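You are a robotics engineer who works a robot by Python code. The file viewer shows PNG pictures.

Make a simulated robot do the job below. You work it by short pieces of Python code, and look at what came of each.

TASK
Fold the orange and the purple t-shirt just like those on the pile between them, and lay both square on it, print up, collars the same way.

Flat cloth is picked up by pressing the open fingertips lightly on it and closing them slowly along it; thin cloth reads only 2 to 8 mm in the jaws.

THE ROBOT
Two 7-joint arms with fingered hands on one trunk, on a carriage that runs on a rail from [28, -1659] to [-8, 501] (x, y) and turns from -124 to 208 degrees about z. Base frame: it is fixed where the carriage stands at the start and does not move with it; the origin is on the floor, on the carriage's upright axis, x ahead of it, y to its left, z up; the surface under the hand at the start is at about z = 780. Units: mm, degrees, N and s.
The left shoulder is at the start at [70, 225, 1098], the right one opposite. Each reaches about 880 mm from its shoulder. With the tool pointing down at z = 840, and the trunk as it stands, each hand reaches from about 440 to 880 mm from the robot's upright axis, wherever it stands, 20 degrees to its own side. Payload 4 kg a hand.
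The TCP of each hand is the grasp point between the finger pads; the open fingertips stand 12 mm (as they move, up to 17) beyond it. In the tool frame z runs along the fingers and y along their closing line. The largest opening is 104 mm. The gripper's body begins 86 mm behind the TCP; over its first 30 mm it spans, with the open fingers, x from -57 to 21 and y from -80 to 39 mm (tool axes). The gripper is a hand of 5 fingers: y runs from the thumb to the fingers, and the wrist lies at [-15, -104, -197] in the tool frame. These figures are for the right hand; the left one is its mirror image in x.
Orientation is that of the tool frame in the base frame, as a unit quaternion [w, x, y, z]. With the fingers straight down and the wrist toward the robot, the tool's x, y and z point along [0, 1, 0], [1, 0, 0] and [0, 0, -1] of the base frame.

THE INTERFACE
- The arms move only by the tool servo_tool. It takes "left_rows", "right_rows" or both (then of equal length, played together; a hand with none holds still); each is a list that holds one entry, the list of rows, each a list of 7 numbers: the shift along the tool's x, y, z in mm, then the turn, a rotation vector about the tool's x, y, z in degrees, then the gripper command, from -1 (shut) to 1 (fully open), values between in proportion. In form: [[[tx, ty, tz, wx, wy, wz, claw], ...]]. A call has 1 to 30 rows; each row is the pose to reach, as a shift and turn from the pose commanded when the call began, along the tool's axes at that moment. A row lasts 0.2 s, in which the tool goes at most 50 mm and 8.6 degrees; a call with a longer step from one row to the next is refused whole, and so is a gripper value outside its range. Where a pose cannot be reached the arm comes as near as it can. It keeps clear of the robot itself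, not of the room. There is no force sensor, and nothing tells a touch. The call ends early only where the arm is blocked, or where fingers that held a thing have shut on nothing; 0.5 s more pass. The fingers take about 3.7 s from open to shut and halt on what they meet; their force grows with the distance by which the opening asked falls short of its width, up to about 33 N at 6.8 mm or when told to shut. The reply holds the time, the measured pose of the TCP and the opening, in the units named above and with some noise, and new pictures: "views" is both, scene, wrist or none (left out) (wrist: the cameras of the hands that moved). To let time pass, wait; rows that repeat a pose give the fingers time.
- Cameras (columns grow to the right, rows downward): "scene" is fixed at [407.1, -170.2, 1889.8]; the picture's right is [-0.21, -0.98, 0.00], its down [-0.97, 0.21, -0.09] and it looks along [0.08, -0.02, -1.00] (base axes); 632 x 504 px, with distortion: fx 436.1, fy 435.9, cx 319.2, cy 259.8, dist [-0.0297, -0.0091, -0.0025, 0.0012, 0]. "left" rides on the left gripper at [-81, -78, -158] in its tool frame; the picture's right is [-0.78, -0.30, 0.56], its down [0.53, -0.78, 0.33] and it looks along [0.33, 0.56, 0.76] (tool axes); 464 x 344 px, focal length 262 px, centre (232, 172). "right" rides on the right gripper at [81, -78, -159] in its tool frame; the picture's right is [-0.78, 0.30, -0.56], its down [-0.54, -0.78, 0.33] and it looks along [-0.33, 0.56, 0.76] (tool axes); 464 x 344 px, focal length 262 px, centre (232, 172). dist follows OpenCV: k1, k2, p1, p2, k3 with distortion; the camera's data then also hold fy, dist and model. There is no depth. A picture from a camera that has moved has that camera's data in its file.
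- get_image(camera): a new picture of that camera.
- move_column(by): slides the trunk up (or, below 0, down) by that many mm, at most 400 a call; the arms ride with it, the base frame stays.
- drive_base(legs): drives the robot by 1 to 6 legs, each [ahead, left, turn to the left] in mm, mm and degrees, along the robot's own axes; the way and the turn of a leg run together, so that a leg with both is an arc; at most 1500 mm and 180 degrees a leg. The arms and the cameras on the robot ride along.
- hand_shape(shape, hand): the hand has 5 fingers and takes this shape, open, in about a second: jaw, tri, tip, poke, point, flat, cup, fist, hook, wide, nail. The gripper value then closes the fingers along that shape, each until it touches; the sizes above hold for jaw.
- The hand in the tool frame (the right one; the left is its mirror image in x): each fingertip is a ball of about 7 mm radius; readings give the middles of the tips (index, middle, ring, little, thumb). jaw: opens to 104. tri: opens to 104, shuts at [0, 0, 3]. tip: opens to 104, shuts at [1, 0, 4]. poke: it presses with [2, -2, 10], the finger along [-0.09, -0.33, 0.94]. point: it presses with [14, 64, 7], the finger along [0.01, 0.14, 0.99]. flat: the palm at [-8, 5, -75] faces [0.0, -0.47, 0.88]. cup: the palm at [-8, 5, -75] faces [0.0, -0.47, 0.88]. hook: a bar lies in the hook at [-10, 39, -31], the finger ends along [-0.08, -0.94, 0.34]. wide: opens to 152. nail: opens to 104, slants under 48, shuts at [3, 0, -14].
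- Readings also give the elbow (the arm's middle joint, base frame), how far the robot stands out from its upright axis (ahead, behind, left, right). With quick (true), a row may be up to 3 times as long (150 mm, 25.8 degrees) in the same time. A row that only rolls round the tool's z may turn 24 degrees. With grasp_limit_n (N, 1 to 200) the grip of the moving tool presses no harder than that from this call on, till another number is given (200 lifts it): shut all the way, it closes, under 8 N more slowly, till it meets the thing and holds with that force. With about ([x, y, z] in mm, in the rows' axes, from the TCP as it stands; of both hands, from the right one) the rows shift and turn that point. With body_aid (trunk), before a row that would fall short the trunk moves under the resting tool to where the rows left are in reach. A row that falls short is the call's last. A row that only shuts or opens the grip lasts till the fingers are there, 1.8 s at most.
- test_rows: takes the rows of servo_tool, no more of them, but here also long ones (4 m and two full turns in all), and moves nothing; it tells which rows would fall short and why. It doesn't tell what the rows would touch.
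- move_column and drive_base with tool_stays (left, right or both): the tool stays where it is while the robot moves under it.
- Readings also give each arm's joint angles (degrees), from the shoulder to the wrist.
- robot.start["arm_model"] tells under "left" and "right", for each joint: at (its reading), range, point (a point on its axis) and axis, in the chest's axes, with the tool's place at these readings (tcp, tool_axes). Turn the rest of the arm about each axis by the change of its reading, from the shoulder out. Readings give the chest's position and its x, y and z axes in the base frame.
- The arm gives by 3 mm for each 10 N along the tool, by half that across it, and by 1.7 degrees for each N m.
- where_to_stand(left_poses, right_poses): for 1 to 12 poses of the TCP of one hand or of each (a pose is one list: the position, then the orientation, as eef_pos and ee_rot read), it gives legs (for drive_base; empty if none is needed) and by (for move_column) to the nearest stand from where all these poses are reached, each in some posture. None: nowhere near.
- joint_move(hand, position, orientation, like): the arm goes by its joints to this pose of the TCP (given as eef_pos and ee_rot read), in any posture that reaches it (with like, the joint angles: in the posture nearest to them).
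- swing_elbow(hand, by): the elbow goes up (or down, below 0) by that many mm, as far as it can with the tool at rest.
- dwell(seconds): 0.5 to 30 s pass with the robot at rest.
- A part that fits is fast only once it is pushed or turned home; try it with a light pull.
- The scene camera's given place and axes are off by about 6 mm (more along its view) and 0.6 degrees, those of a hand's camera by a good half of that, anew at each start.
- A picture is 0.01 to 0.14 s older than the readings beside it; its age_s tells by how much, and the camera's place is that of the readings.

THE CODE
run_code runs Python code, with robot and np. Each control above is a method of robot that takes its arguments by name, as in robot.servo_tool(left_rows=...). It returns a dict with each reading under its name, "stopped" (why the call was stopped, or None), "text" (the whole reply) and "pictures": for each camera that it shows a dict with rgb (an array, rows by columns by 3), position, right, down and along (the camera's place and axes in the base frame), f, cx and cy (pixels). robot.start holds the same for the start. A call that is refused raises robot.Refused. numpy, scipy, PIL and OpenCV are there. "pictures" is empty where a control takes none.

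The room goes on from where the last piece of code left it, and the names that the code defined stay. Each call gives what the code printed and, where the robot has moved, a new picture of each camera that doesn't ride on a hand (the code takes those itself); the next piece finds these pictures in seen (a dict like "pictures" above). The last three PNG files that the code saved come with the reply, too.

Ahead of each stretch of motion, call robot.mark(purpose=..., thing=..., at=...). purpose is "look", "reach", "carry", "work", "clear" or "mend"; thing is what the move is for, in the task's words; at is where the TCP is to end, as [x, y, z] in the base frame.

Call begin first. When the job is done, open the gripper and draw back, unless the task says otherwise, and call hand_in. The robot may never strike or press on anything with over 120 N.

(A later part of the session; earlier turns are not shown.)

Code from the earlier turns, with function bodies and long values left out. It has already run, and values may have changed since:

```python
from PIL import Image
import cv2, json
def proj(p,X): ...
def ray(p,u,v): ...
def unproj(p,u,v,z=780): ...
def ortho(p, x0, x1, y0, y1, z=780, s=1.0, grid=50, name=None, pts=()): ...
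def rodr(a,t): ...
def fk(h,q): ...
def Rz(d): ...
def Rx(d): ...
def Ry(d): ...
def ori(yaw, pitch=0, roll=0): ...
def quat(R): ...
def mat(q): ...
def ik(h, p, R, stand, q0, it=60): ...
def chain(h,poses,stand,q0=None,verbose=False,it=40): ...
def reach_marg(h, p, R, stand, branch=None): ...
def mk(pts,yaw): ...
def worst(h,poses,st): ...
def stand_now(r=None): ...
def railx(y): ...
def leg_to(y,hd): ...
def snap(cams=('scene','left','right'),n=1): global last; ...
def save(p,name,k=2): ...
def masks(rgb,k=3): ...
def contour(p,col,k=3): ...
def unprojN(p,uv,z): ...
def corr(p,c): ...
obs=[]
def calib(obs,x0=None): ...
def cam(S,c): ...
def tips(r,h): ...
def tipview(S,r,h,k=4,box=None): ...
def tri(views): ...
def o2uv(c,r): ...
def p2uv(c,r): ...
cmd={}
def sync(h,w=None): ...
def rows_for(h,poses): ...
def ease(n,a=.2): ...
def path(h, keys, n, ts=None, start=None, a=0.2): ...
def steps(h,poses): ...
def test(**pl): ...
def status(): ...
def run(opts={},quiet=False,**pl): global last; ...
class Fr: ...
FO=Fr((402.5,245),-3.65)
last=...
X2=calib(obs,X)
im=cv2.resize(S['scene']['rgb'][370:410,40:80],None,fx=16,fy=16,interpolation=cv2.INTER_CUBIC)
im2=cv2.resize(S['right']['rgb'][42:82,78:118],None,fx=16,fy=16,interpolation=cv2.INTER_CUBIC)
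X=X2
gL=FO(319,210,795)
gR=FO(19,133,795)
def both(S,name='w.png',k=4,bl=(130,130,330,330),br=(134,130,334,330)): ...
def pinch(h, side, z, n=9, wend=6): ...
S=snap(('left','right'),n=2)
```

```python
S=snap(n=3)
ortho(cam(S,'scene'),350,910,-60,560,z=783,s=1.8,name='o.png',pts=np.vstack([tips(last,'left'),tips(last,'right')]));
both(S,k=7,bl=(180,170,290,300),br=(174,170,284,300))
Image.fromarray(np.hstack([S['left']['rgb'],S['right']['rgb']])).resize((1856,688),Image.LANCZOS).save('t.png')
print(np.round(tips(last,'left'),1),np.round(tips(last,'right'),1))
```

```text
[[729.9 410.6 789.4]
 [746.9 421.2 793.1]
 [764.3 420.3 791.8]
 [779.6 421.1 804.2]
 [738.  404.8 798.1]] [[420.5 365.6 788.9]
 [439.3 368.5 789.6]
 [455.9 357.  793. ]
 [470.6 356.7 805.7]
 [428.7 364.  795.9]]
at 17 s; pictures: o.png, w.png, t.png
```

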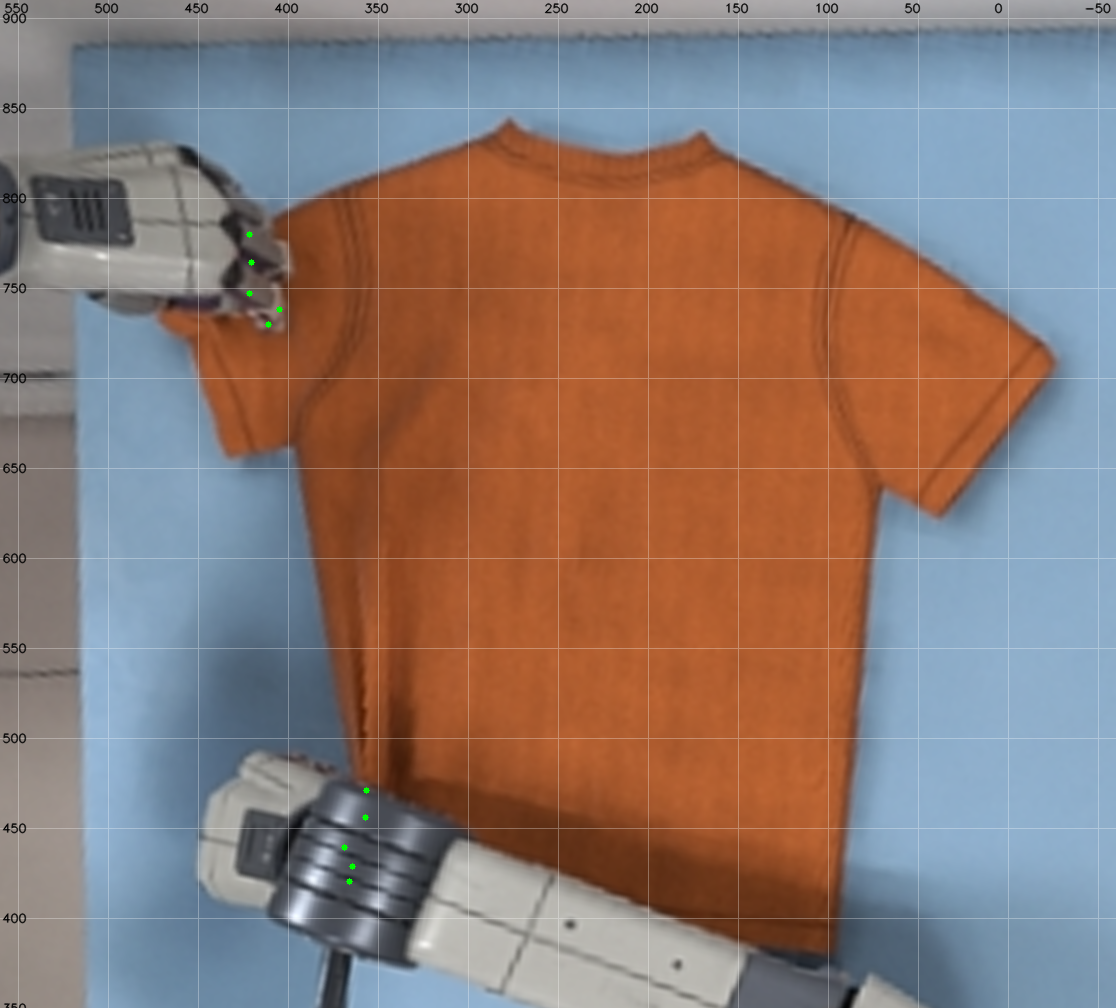

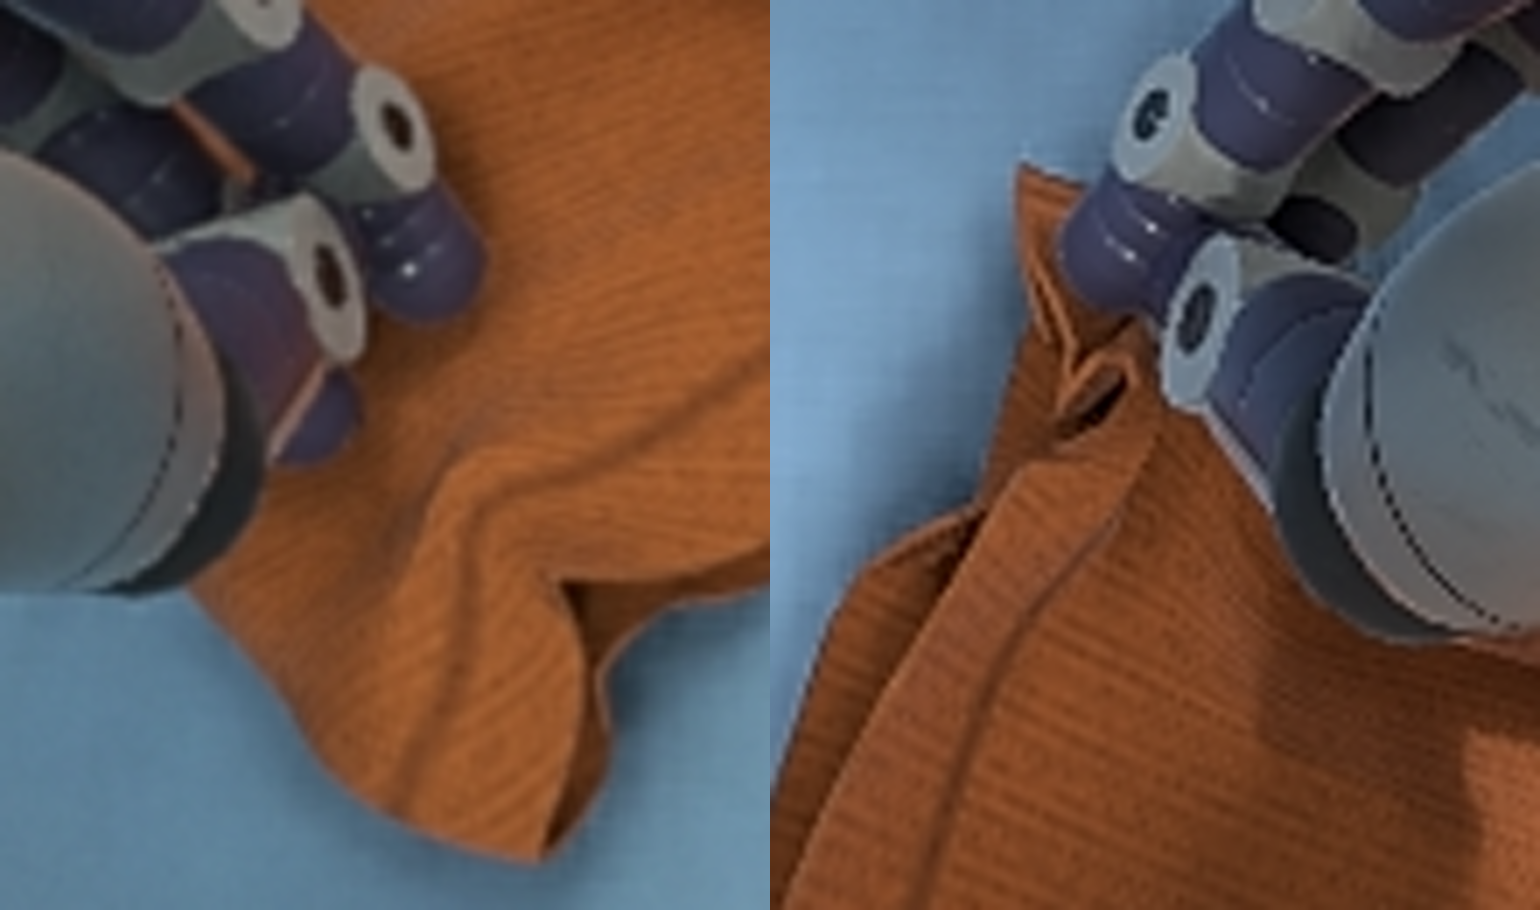

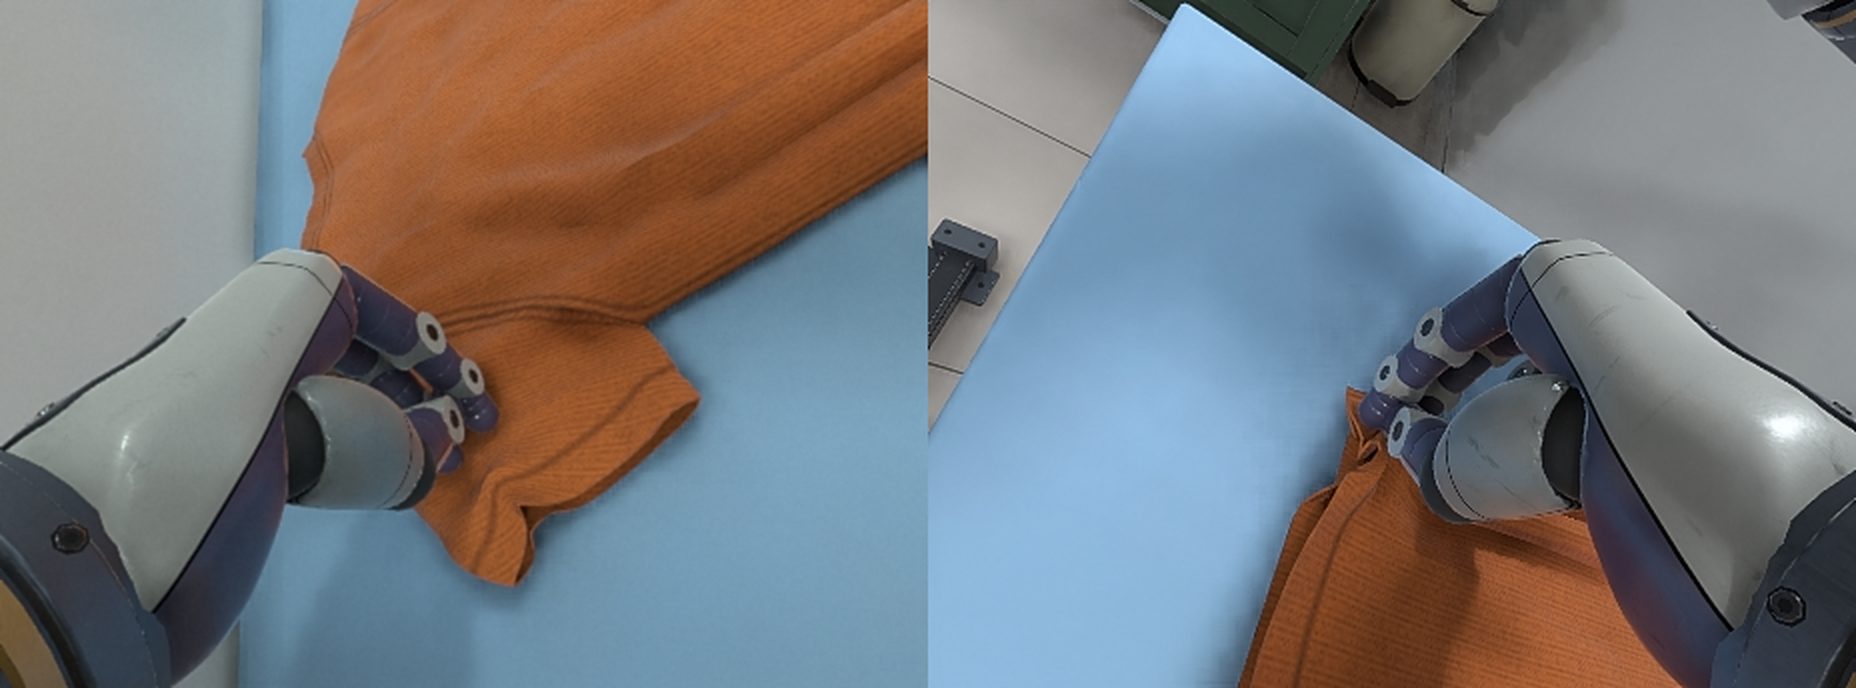

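```python
gL=np.array([728,428,815.])
robot.mark(purpose='mend',thing='orange t-shirt, left sleeve: grip anew',at=gL.tolist())
p=cmd['left'][0]
run(left=path('left',[(p+[0,0,14],None,8),(gL,ori(-80,-2.5),46)],8,ts=[.3,1]))
print(last['left_fingertips'])
S=snap(('left',),n=3)
ortho(cam(S,'left'),620,900,300,560,z=783,s=3.5,name='o.png',pts=tips(last,'left')); save(S['left'],'left.png')
```

```text
left [728.4, 429.3, 814.6] err [ 0.4  1.3 -0.4] [-0.1 -0.3 -0. ] w 44.0 q [54.6, 38.2, -27.0, 55.6, 80.3, -84.2, -63.6]
right [427.7, 359.1, 793.5] err [ 0.8 -0.2  2.5] [ 0.1 -0.2 -0.3] w 1.8 q [63.6, 2.9, -80.0, 92.7, 71.8, -62.6, -13.5]
t 19.8 stopped None chest [-5.3, 292.9, 1098.1]
[[-6.0, 30.2, 4.5], [11.2, 30.9, 4.0], [27.2, 30.7, 0.2], [42.8, 33.2, -11.2], [0.4, -30.8, 2.8]]
at 20 s; pictures: scene, o.png, left.png
```

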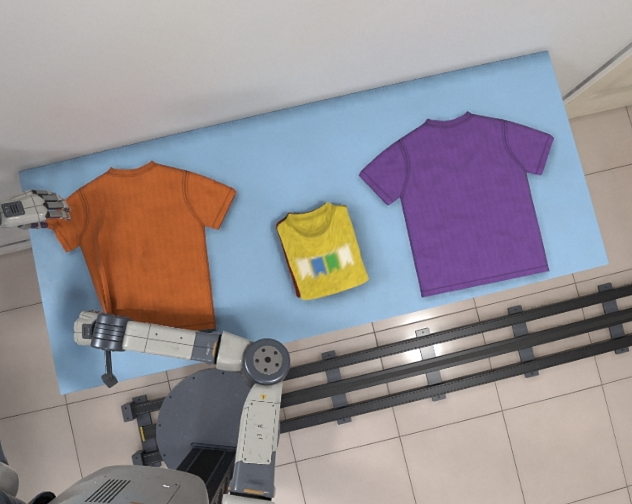

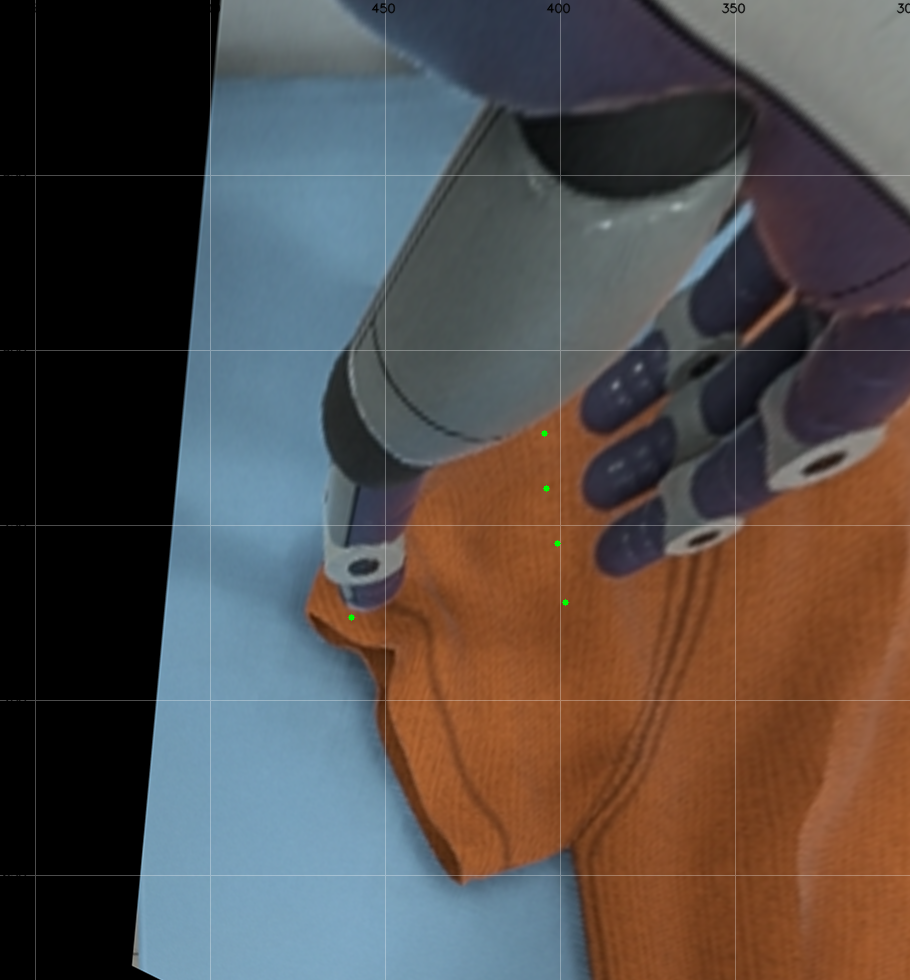

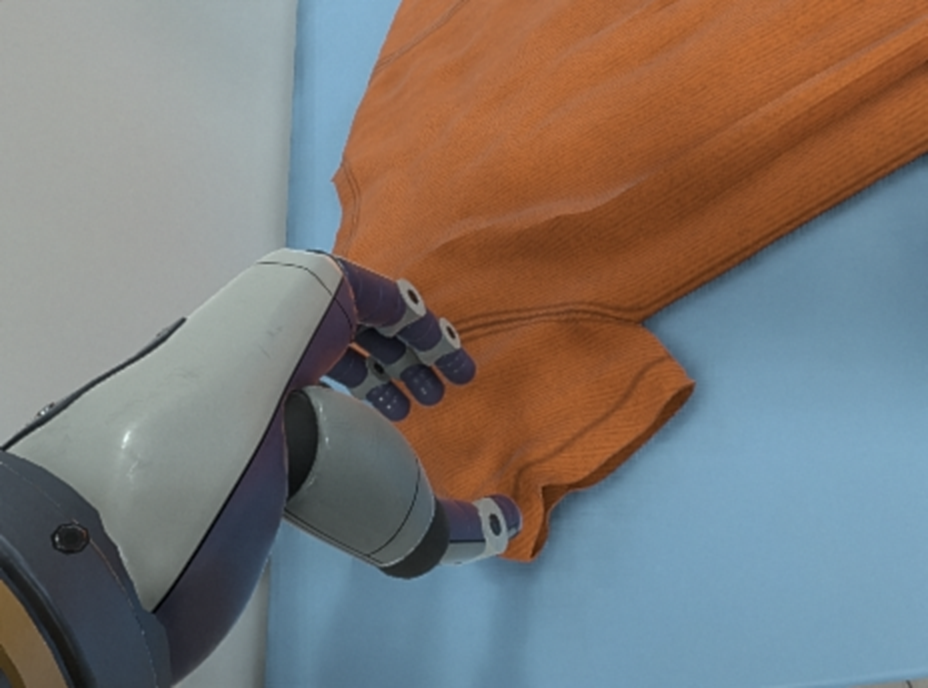

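```python
def pinch(h,side,z,w1=1.0,step=4.5,wend=5):
    p,R,w=cmd[h]; out=[]; n=max(1,int((w-w1)/step)); d=R[:,1].copy(); d[2]=0; d/=np.linalg.norm(d)
    for ww in np.linspace(w,w1,n+1)[1:]:
        q=p+side*d*(w-max(ww,wend))/2; q[2]=z; out.append((q,R,ww))
    return out
gL=np.array([728,426,791.])
robot.mark(purpose='mend',thing='orange t-shirt, left sleeve: grip anew',at=gL.tolist())
run(left=path('left',[(gL,None,None)],4))
run(left=pinch('left',1,791,w1=16))
print(last['left_fingertips'])
S=snap(('left',),n=2); save(S['left'],'left.png',3)
```

```text
left [728.2, 427.2, 794.1] err [0.2 1.2 3.1] [ 0.1 -0.3 -0. ] w 46.9 q [53.2, 37.3, -27.1, 54.2, 79.8, -82.4, -65.3]
right [427.3, 359.1, 793.5] err [ 0.4 -0.2  2.5] [ 0.1 -0.2 -0.3] w 1.8 q [63.6, 2.9, -80.0, 92.6, 71.8, -62.5, -13.5]
t 21.1 stopped None chest [-6.0, 292.9, 1098.2]
left [730.4, 412.0, 791.9] err [-0.2  0.8  0.9] [ 0.  -0.4 -0. ] w 13.4 q [53.8, 35.7, -27.6, 53.5, 79.1, -81.7, -64.6]
right [427.4, 359.0, 793.5] err [ 0.5 -0.3  2.5] [ 0.1 -0.2 -0.2] w 1.8 q [63.6, 2.9, -80.0, 92.7, 71.8, -62.6, -13.5]
t 22.9 stopped None chest [-5.7, 292.8, 1098.1]
[[-5.9, 9.8, 3.0], [10.8, 11.3, 2.3], [26.9, 7.8, 1.3], [42.4, 11.0, -11.9], [-1.0, -8.3, 0.8]]
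at 23 s; pictures: scene, left.png
```

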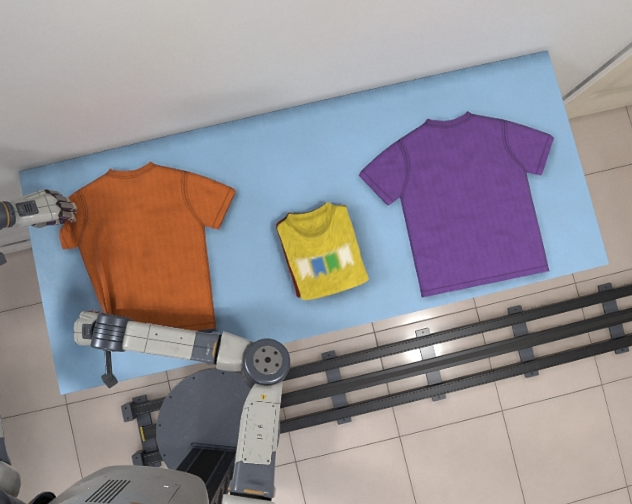

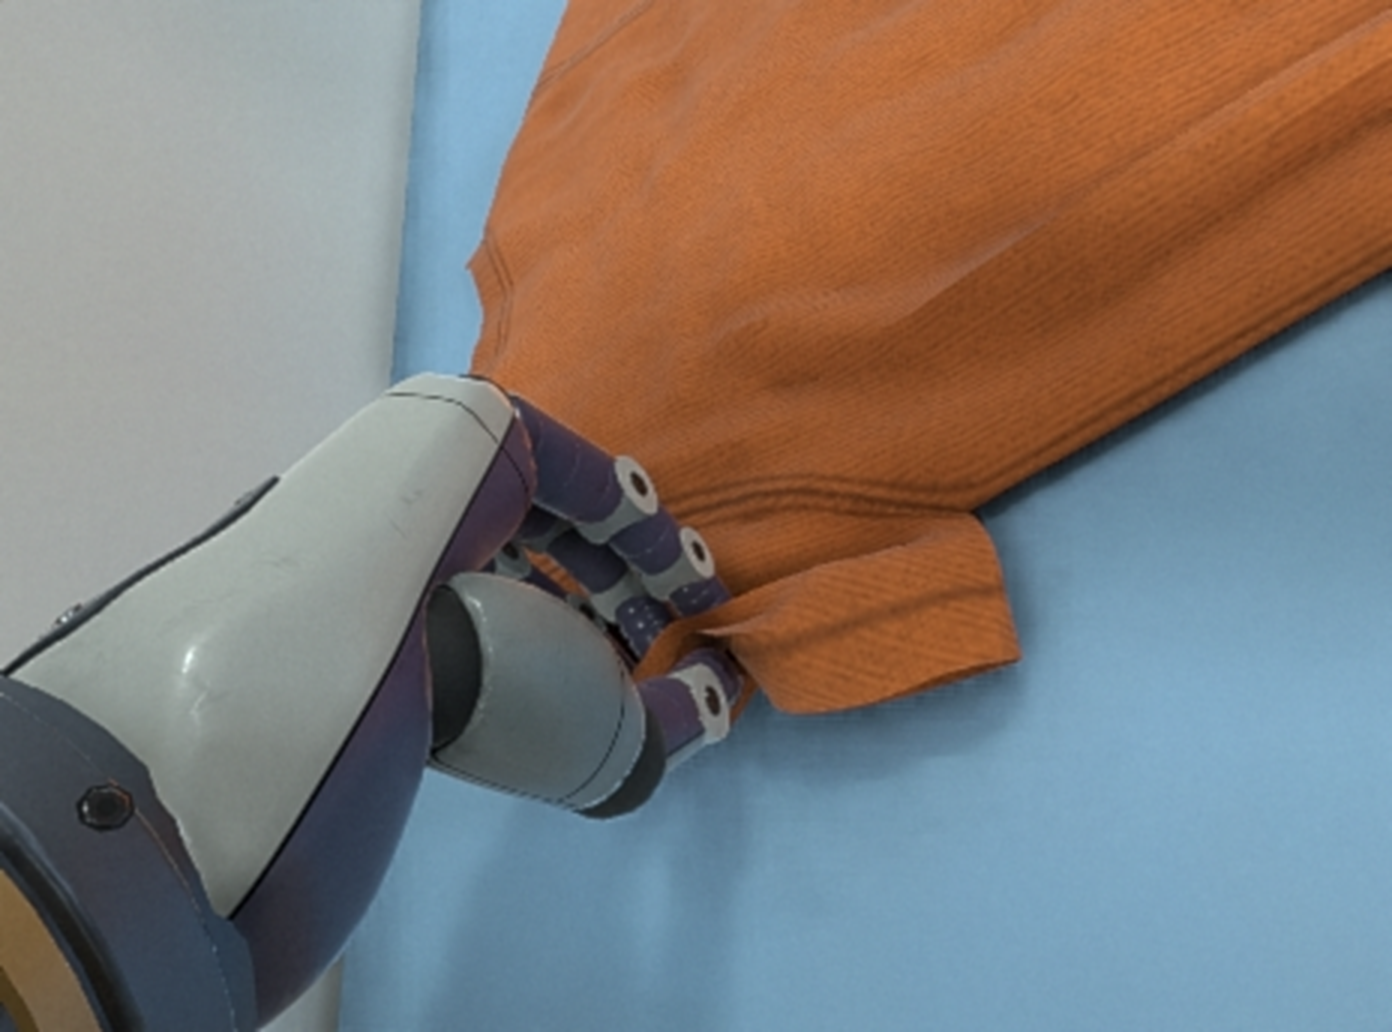

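```python
p,R,w=cmd['left']
run(left=[(p,R,10),(p,R,5),(p,R,1),(p,R,1)])
print(last['left_fingertips'])
pL=cmd['left'][0]+[-1,-8,40]; pR=cmd['right'][0]+[0,-5,28]
robot.mark(purpose='work',thing='orange t-shirt, fold the left side in',at=pL.tolist())
run(left=path('left',[(pL,None,None)],5),right=path('right',[(pR,None,None)],5))
print(last['left_fingertips'],last['right_fingertips'])
S=snap(n=2)
def wide(S,name='t.png'): Image.fromarray(np.hstack([S['left']['rgb'],S['right']['rgb']])).resize((1856,688),Image.LANCZOS).save(name)
wide(S); both(S)
ortho(cam(S,'scene'),350,910,-60,560,z=783,s=1.8,name='o.png',pts=[last['left_eef_pos'],last['right_eef_pos']]);
```

```text
left [730.1, 412.1, 792.5] err [-0.5  0.9  1.5] [-0.  -0.2 -0. ] w 4.2 q [53.8, 35.7, -27.6, 53.6, 79.2, -81.7, -64.6]
right [427.3, 359.0, 793.5] err [ 0.4 -0.3  2.5] [ 0.1 -0.2 -0.3] w 1.8 q [63.6, 2.9, -80.0, 92.7, 71.8, -62.6, -13.5]
t 24.2 stopped None chest [-5.9, 292.9, 1098.1]
[[-4.0, 9.7, 4.1], [10.4, 7.8, 3.5], [27.0, 4.1, 0.9], [42.8, 6.2, -11.9], [0.1, -2.3, 0.0]]
left [730.2, 404.5, 830.6] err [ 0.6  1.3 -0.4] [-0.  -0.2 -0. ] w 0.2 q [56.8, 36.7, -28.8, 56.6, 79.8, -84.1, -60.3]
right [427.6, 353.7, 819.6] err [ 0.7 -0.6  0.6] [ 0.   0.  -0.2] w 1.8 q [65.7, 3.4, -78.1, 94.4, 73.6, -65.0, -12.3]
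t 25.7 stopped None chest [-4.9, 292.9, 1098.6]
[[-6.5, 10.4, 4.0], [13.6, 7.1, 3.2], [27.0, 2.0, 1.5], [42.9, 2.4, -11.4], [1.4, -1.7, -0.2]] [[7.8, 5.1, 4.5], [-9.8, 11.5, 4.5], [-27.7, 3.5, 1.3], [-43.1, 5.2, -12.1], [-1.3, 5.6, -3.3]]
at 26 s; pictures: scene, t.png, w.png, o.png
```

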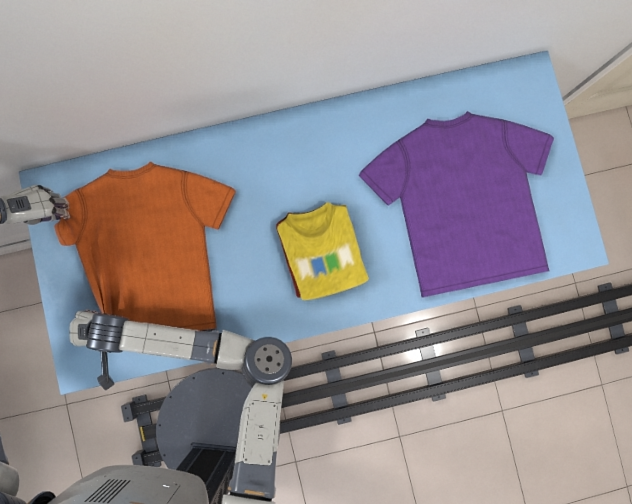

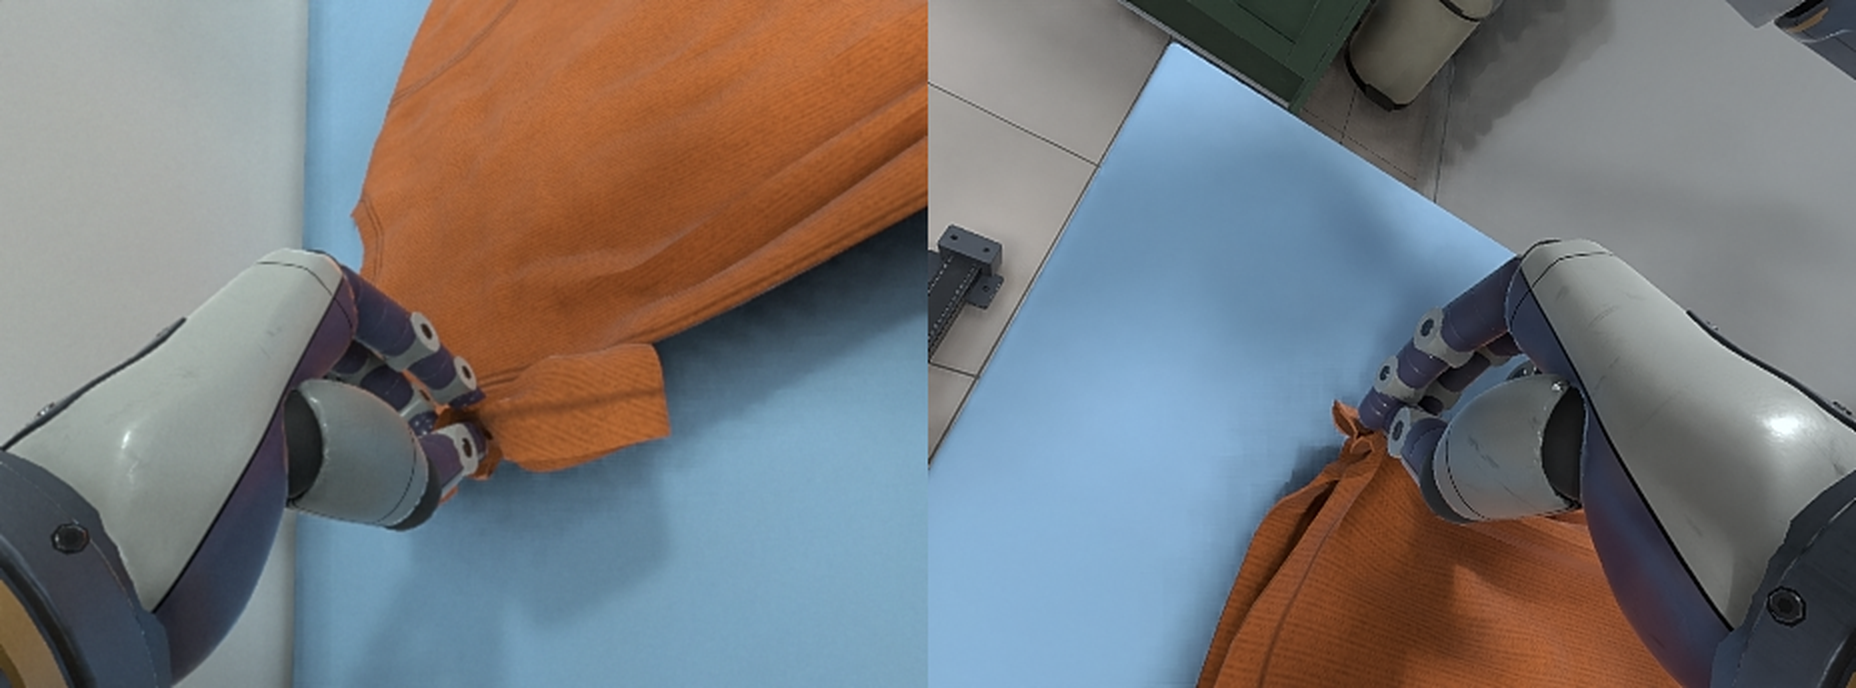

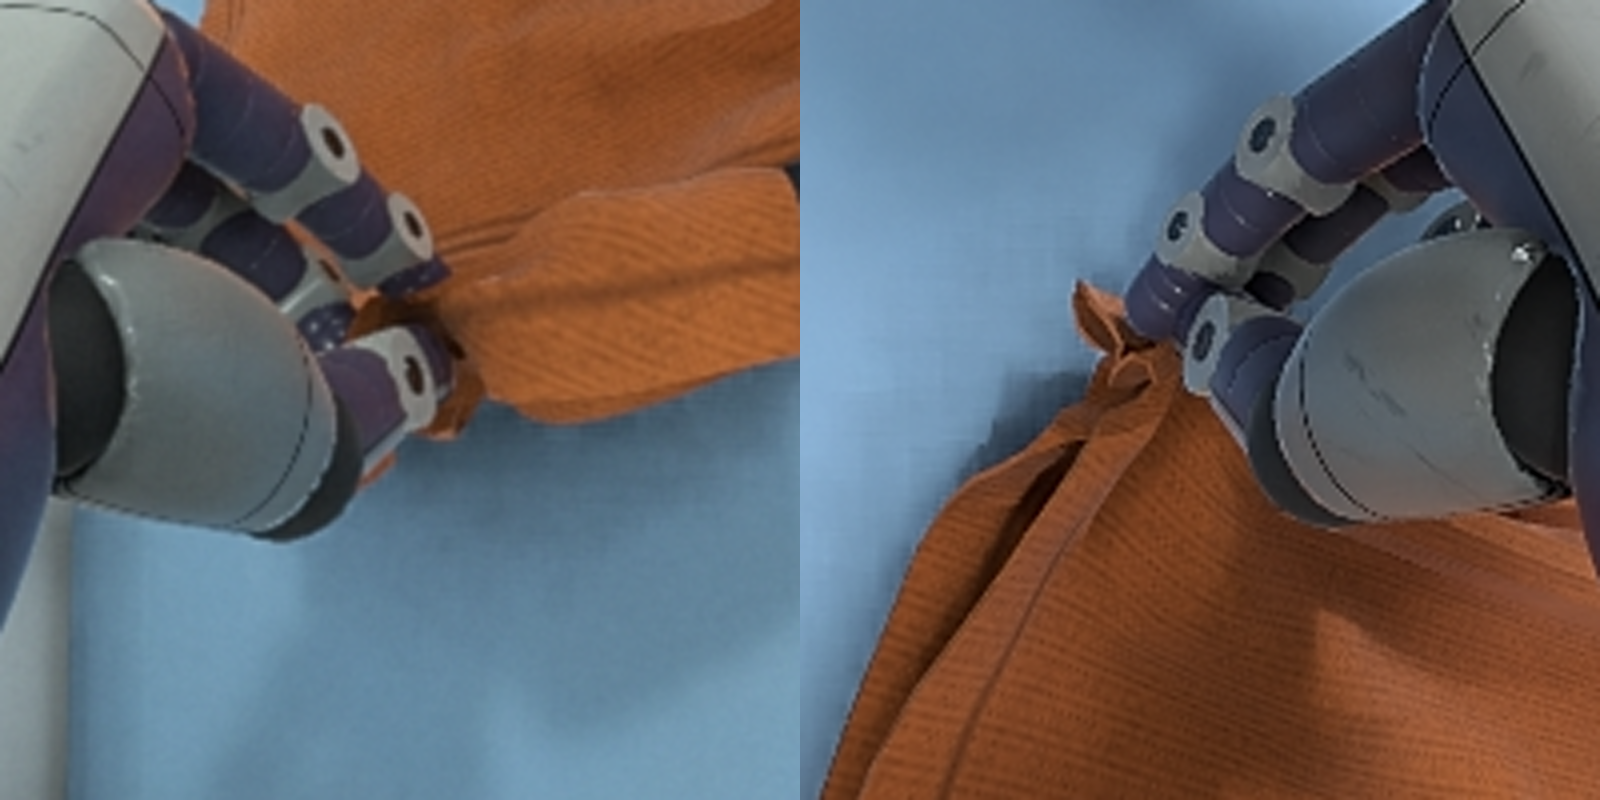

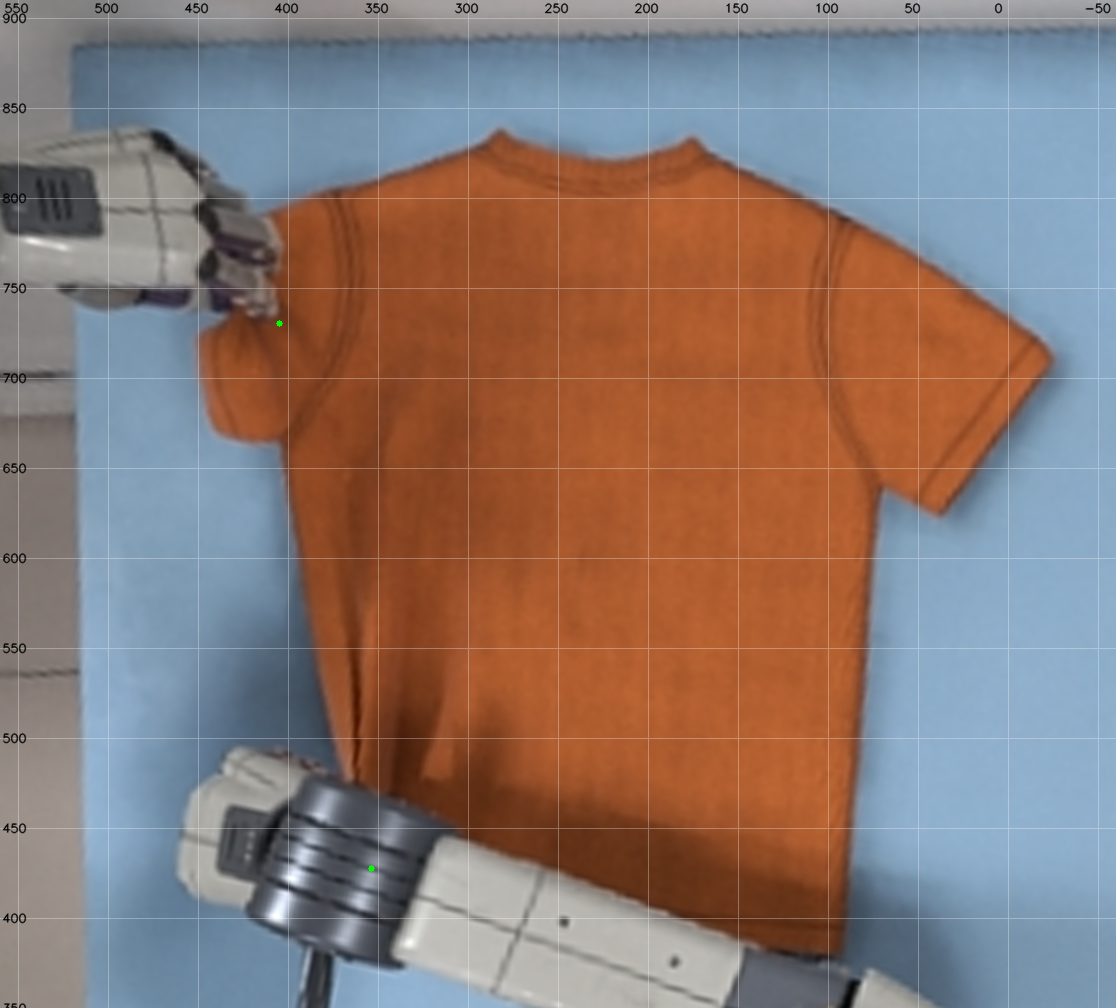

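```python
FO=Fr((392,257.5),-3.9)
print(FO.inv(cmd['left'][0]),FO.inv(cmd['right'][0]))
eL=FO(324,-8,822); eR=FO(27,48,818)
pl=path('left',[(FO(325,95,872),ori(-80,8),None),(eL,ori(-80,25,-12),None)],16,ts=[.45,1])
pr=path('right',[(FO(28,80,832),ori(80,-12),None),(eR,ori(80,-30),None)],16,ts=[.45,1])
print('left z axis',np.round(pl[-1][1][:,2],2),'right',np.round(pr[-1][1][:,2],2))
test(left=pl,right=pr);
```

```text
[326.9111999 168.3527019] [28.22583026 98.93540846]
left z axis [-0.28  0.37 -0.89] right [ 0.09  0.49 -0.87]
left steps (np.float64(16.8), np.float64(2.8))
right steps (np.float64(5.2), np.float64(2.4))
left hand would fall short: row 14, 15, 16 (row 14: the arm is stretched; short by 9.0 mm and 1.0 degrees; no clear posture reaches the last pose from here; it does with the tool turned by [5.0, -27.0, -13.0] degrees about the base axes; with body_aid the robot looks for a place from which the rows are in reach)
left fingertips at the last pose, as now bent (base frame): [[709.0, 219.0, 814.0], [728.0, 227.0, 814.0], [740.0, 234.0, 815.0], [759.0, 232.0, 823.0], [715.0, 231.0, 823.0]]
right fingertips at the last pose, as now bent (base frame): [[417.0, 311.0, 818.0], [435.0, 313.0, 819.0], [451.0, 301.0, 819.0], [465.0, 294.0, 831.0], [424.0, 306.0, 824.0]]
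at 26 s; pictures: scene
```

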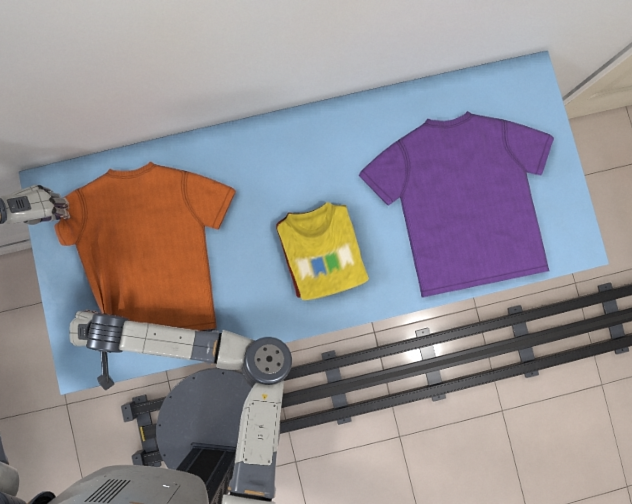

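```python
pl=path('left',[(FO(325,95,872),ori(-80,8,5),None),(eL,ori(-80,25,14),None)],16,ts=[.45,1])
r=test(left=pl,right=pr)
if 'short' not in r['text']:
    robot.mark(purpose='work',thing='orange t-shirt, fold the left side in',at=eL.tolist())
    run(left=pl,right=pr)
    S=snap(n=2); wide(S); both(S)
    ortho(cam(S,'scene'),350,910,-60,560,z=783,s=1.8,name='o.png',pts=[last['left_eef_pos'],last['right_eef_pos']]);
```

```text
left steps (np.float64(16.8), np.float64(2.6))
right steps (np.float64(5.2), np.float64(2.4))
every row is in reach
left fingertips at the last pose, as now bent (base frame): [[711.0, 221.0, 812.0], [730.0, 225.0, 820.0], [742.0, 229.0, 826.0], [755.0, 223.0, 841.0], [715.0, 230.0, 823.0]]
right fingertips at the last pose, as now bent (base frame): [[417.0, 311.0, 818.0], [435.0, 313.0, 819.0], [451.0, 301.0, 819.0], [465.0, 294.0, 831.0], [424.0, 306.0, 824.0]]
left [714.9, 228.3, 821.7] err [ 0.2  0.8 -0.3] [-0.  -0.1 -0.1] w 0.4 q [68.9, 13.9, -51.8, 53.7, 51.1, -84.8, -40.9]
right [422.3, 303.0, 818.2] err [ 0.1 -0.6  0.2] [-0.1  0.1  0.2] w 1.3 q [47.2, 21.5, -66.1, 102.3, 91.9, -45.3, -43.0]
t 29.6 stopped None chest [-5.1, 292.8, 1097.9]
at 30 s; pictures: scene, t.png, w.png, o.png
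```

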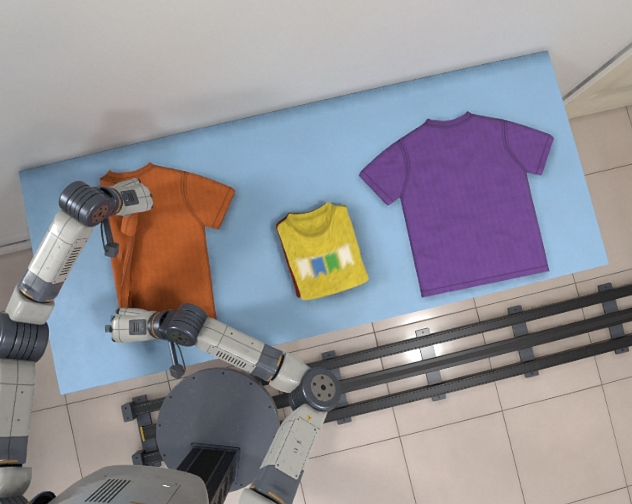

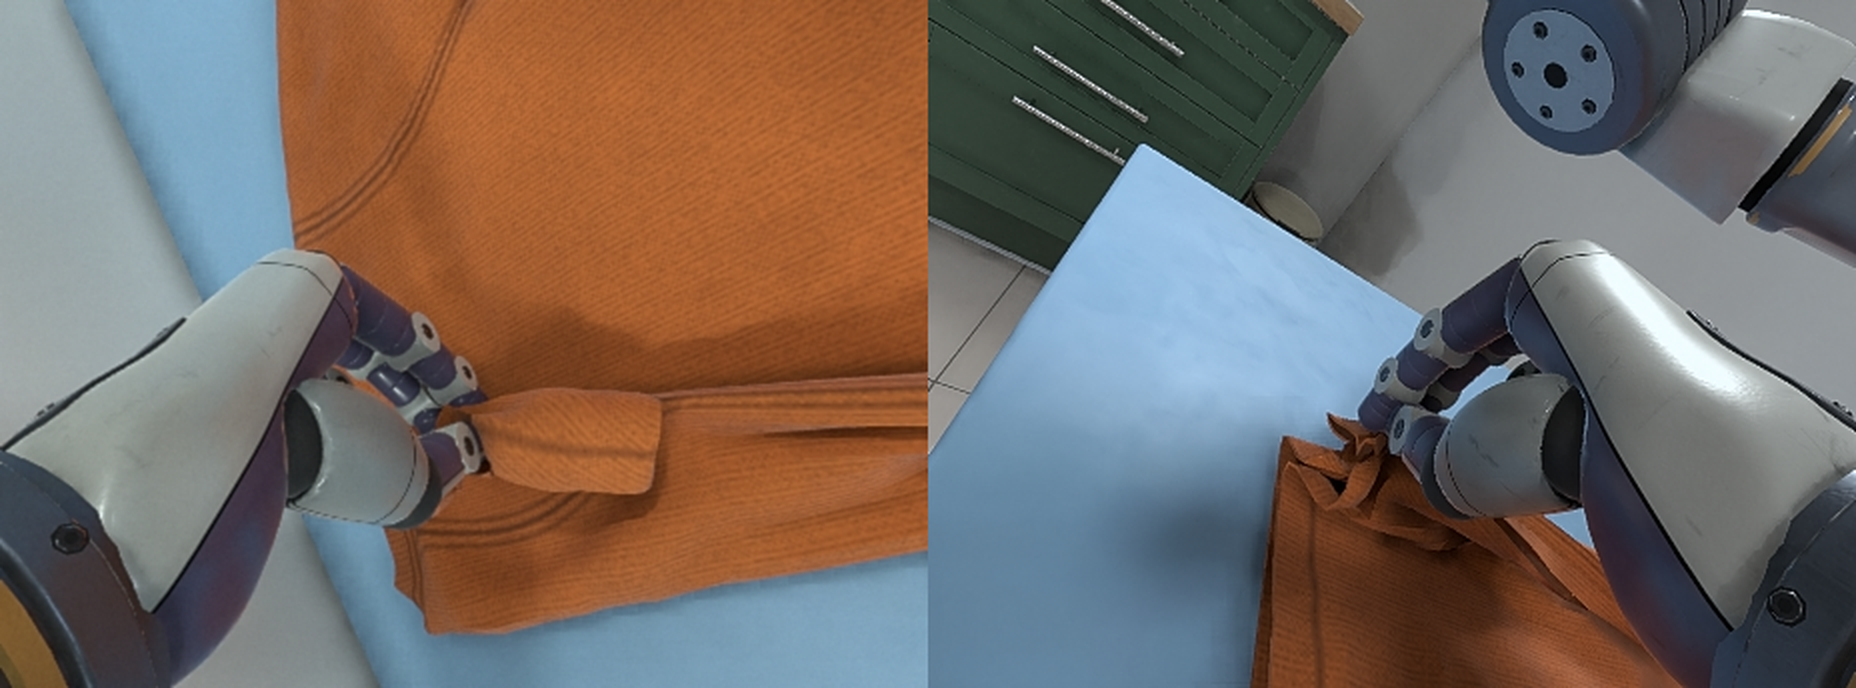

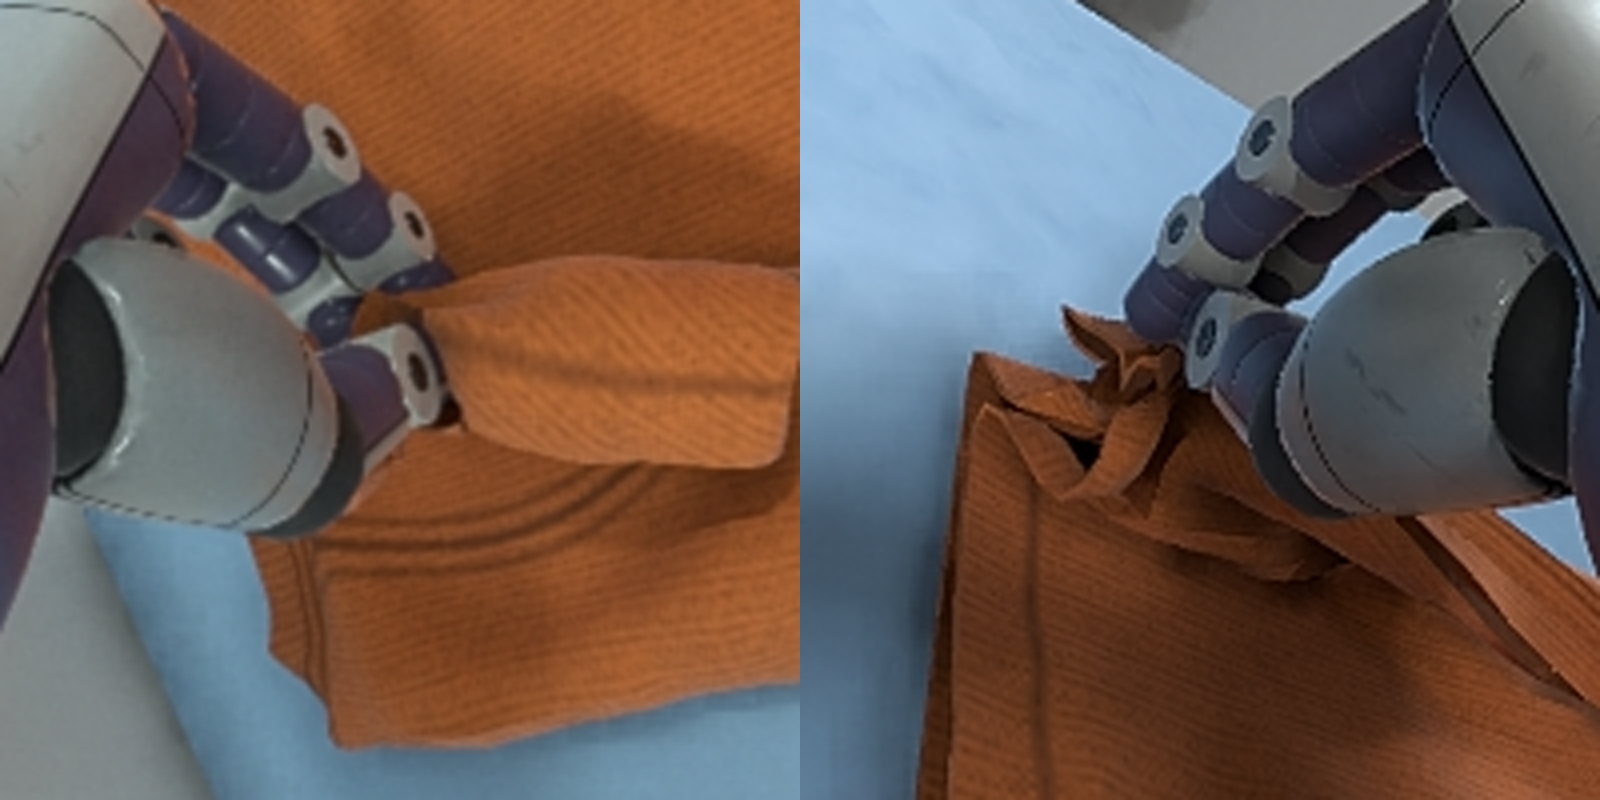

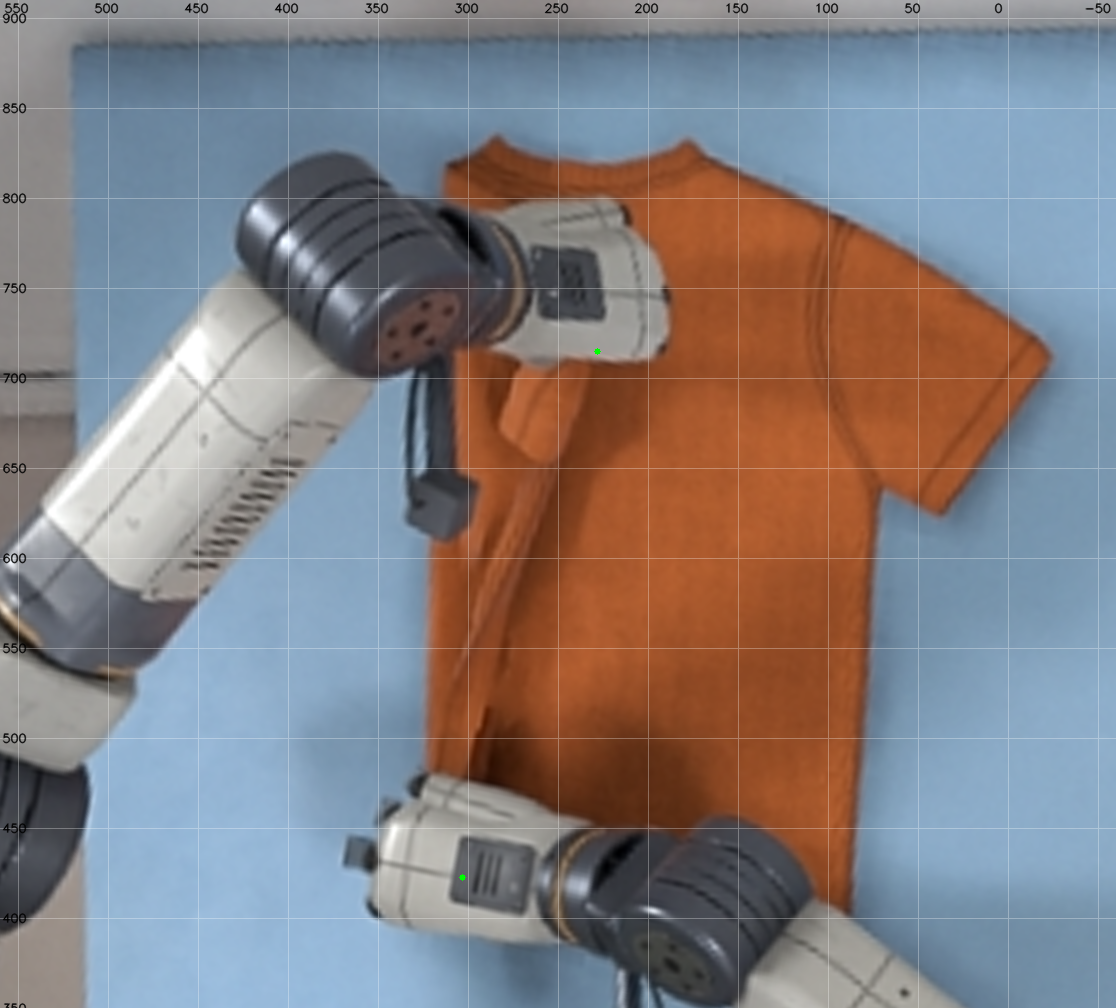

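```python
eL=FO(324,-4,806); eR=FO(25,52,803)
robot.mark(purpose='work',thing='orange t-shirt, lay the left side down',at=eL.tolist())
run(left=path('left',[(eL,None,None)],4),right=path('right',[(eR,None,None)],4),quiet=True)
robot.mark(purpose='clear',thing='orange t-shirt, left side',at=FO(324,-20,845).tolist())
run(left=path('left',[(FO(324,-8,812),None,22),(FO(324,-20,845),None,34)],9,ts=[.55,1]),right=path('right',[(FO(25,46,810),None,22),(FO(25,36,845),None,34)],9,ts=[.55,1]))
S=snap(n=2); wide(S); both(S)
ortho(cam(S,'scene'),350,910,-60,560,z=783,s=1.8,name='o.png',pts=[last['left_eef_pos'],last['right_eef_pos']]);
```

```text
left [713.7, 216.1, 844.2] err [-0.2  0.6 -0.8] [-0.2 -0.  -0. ] w 34.3 q [71.1, 12.2, -51.3, 52.7, 51.0, -86.8, -40.4]
right [420.2, 291.4, 845.2] err [ 0.8 -0.3  0.2] [-0.1  0.1  0.2] w 33.2 q [49.1, 23.2, -64.2, 105.1, 92.7, -47.3, -40.0]
t 33.8 stopped None chest [-5.0, 293.1, 1097.9]
at 34 s; pictures: scene, t.png, w.png, o.png
```

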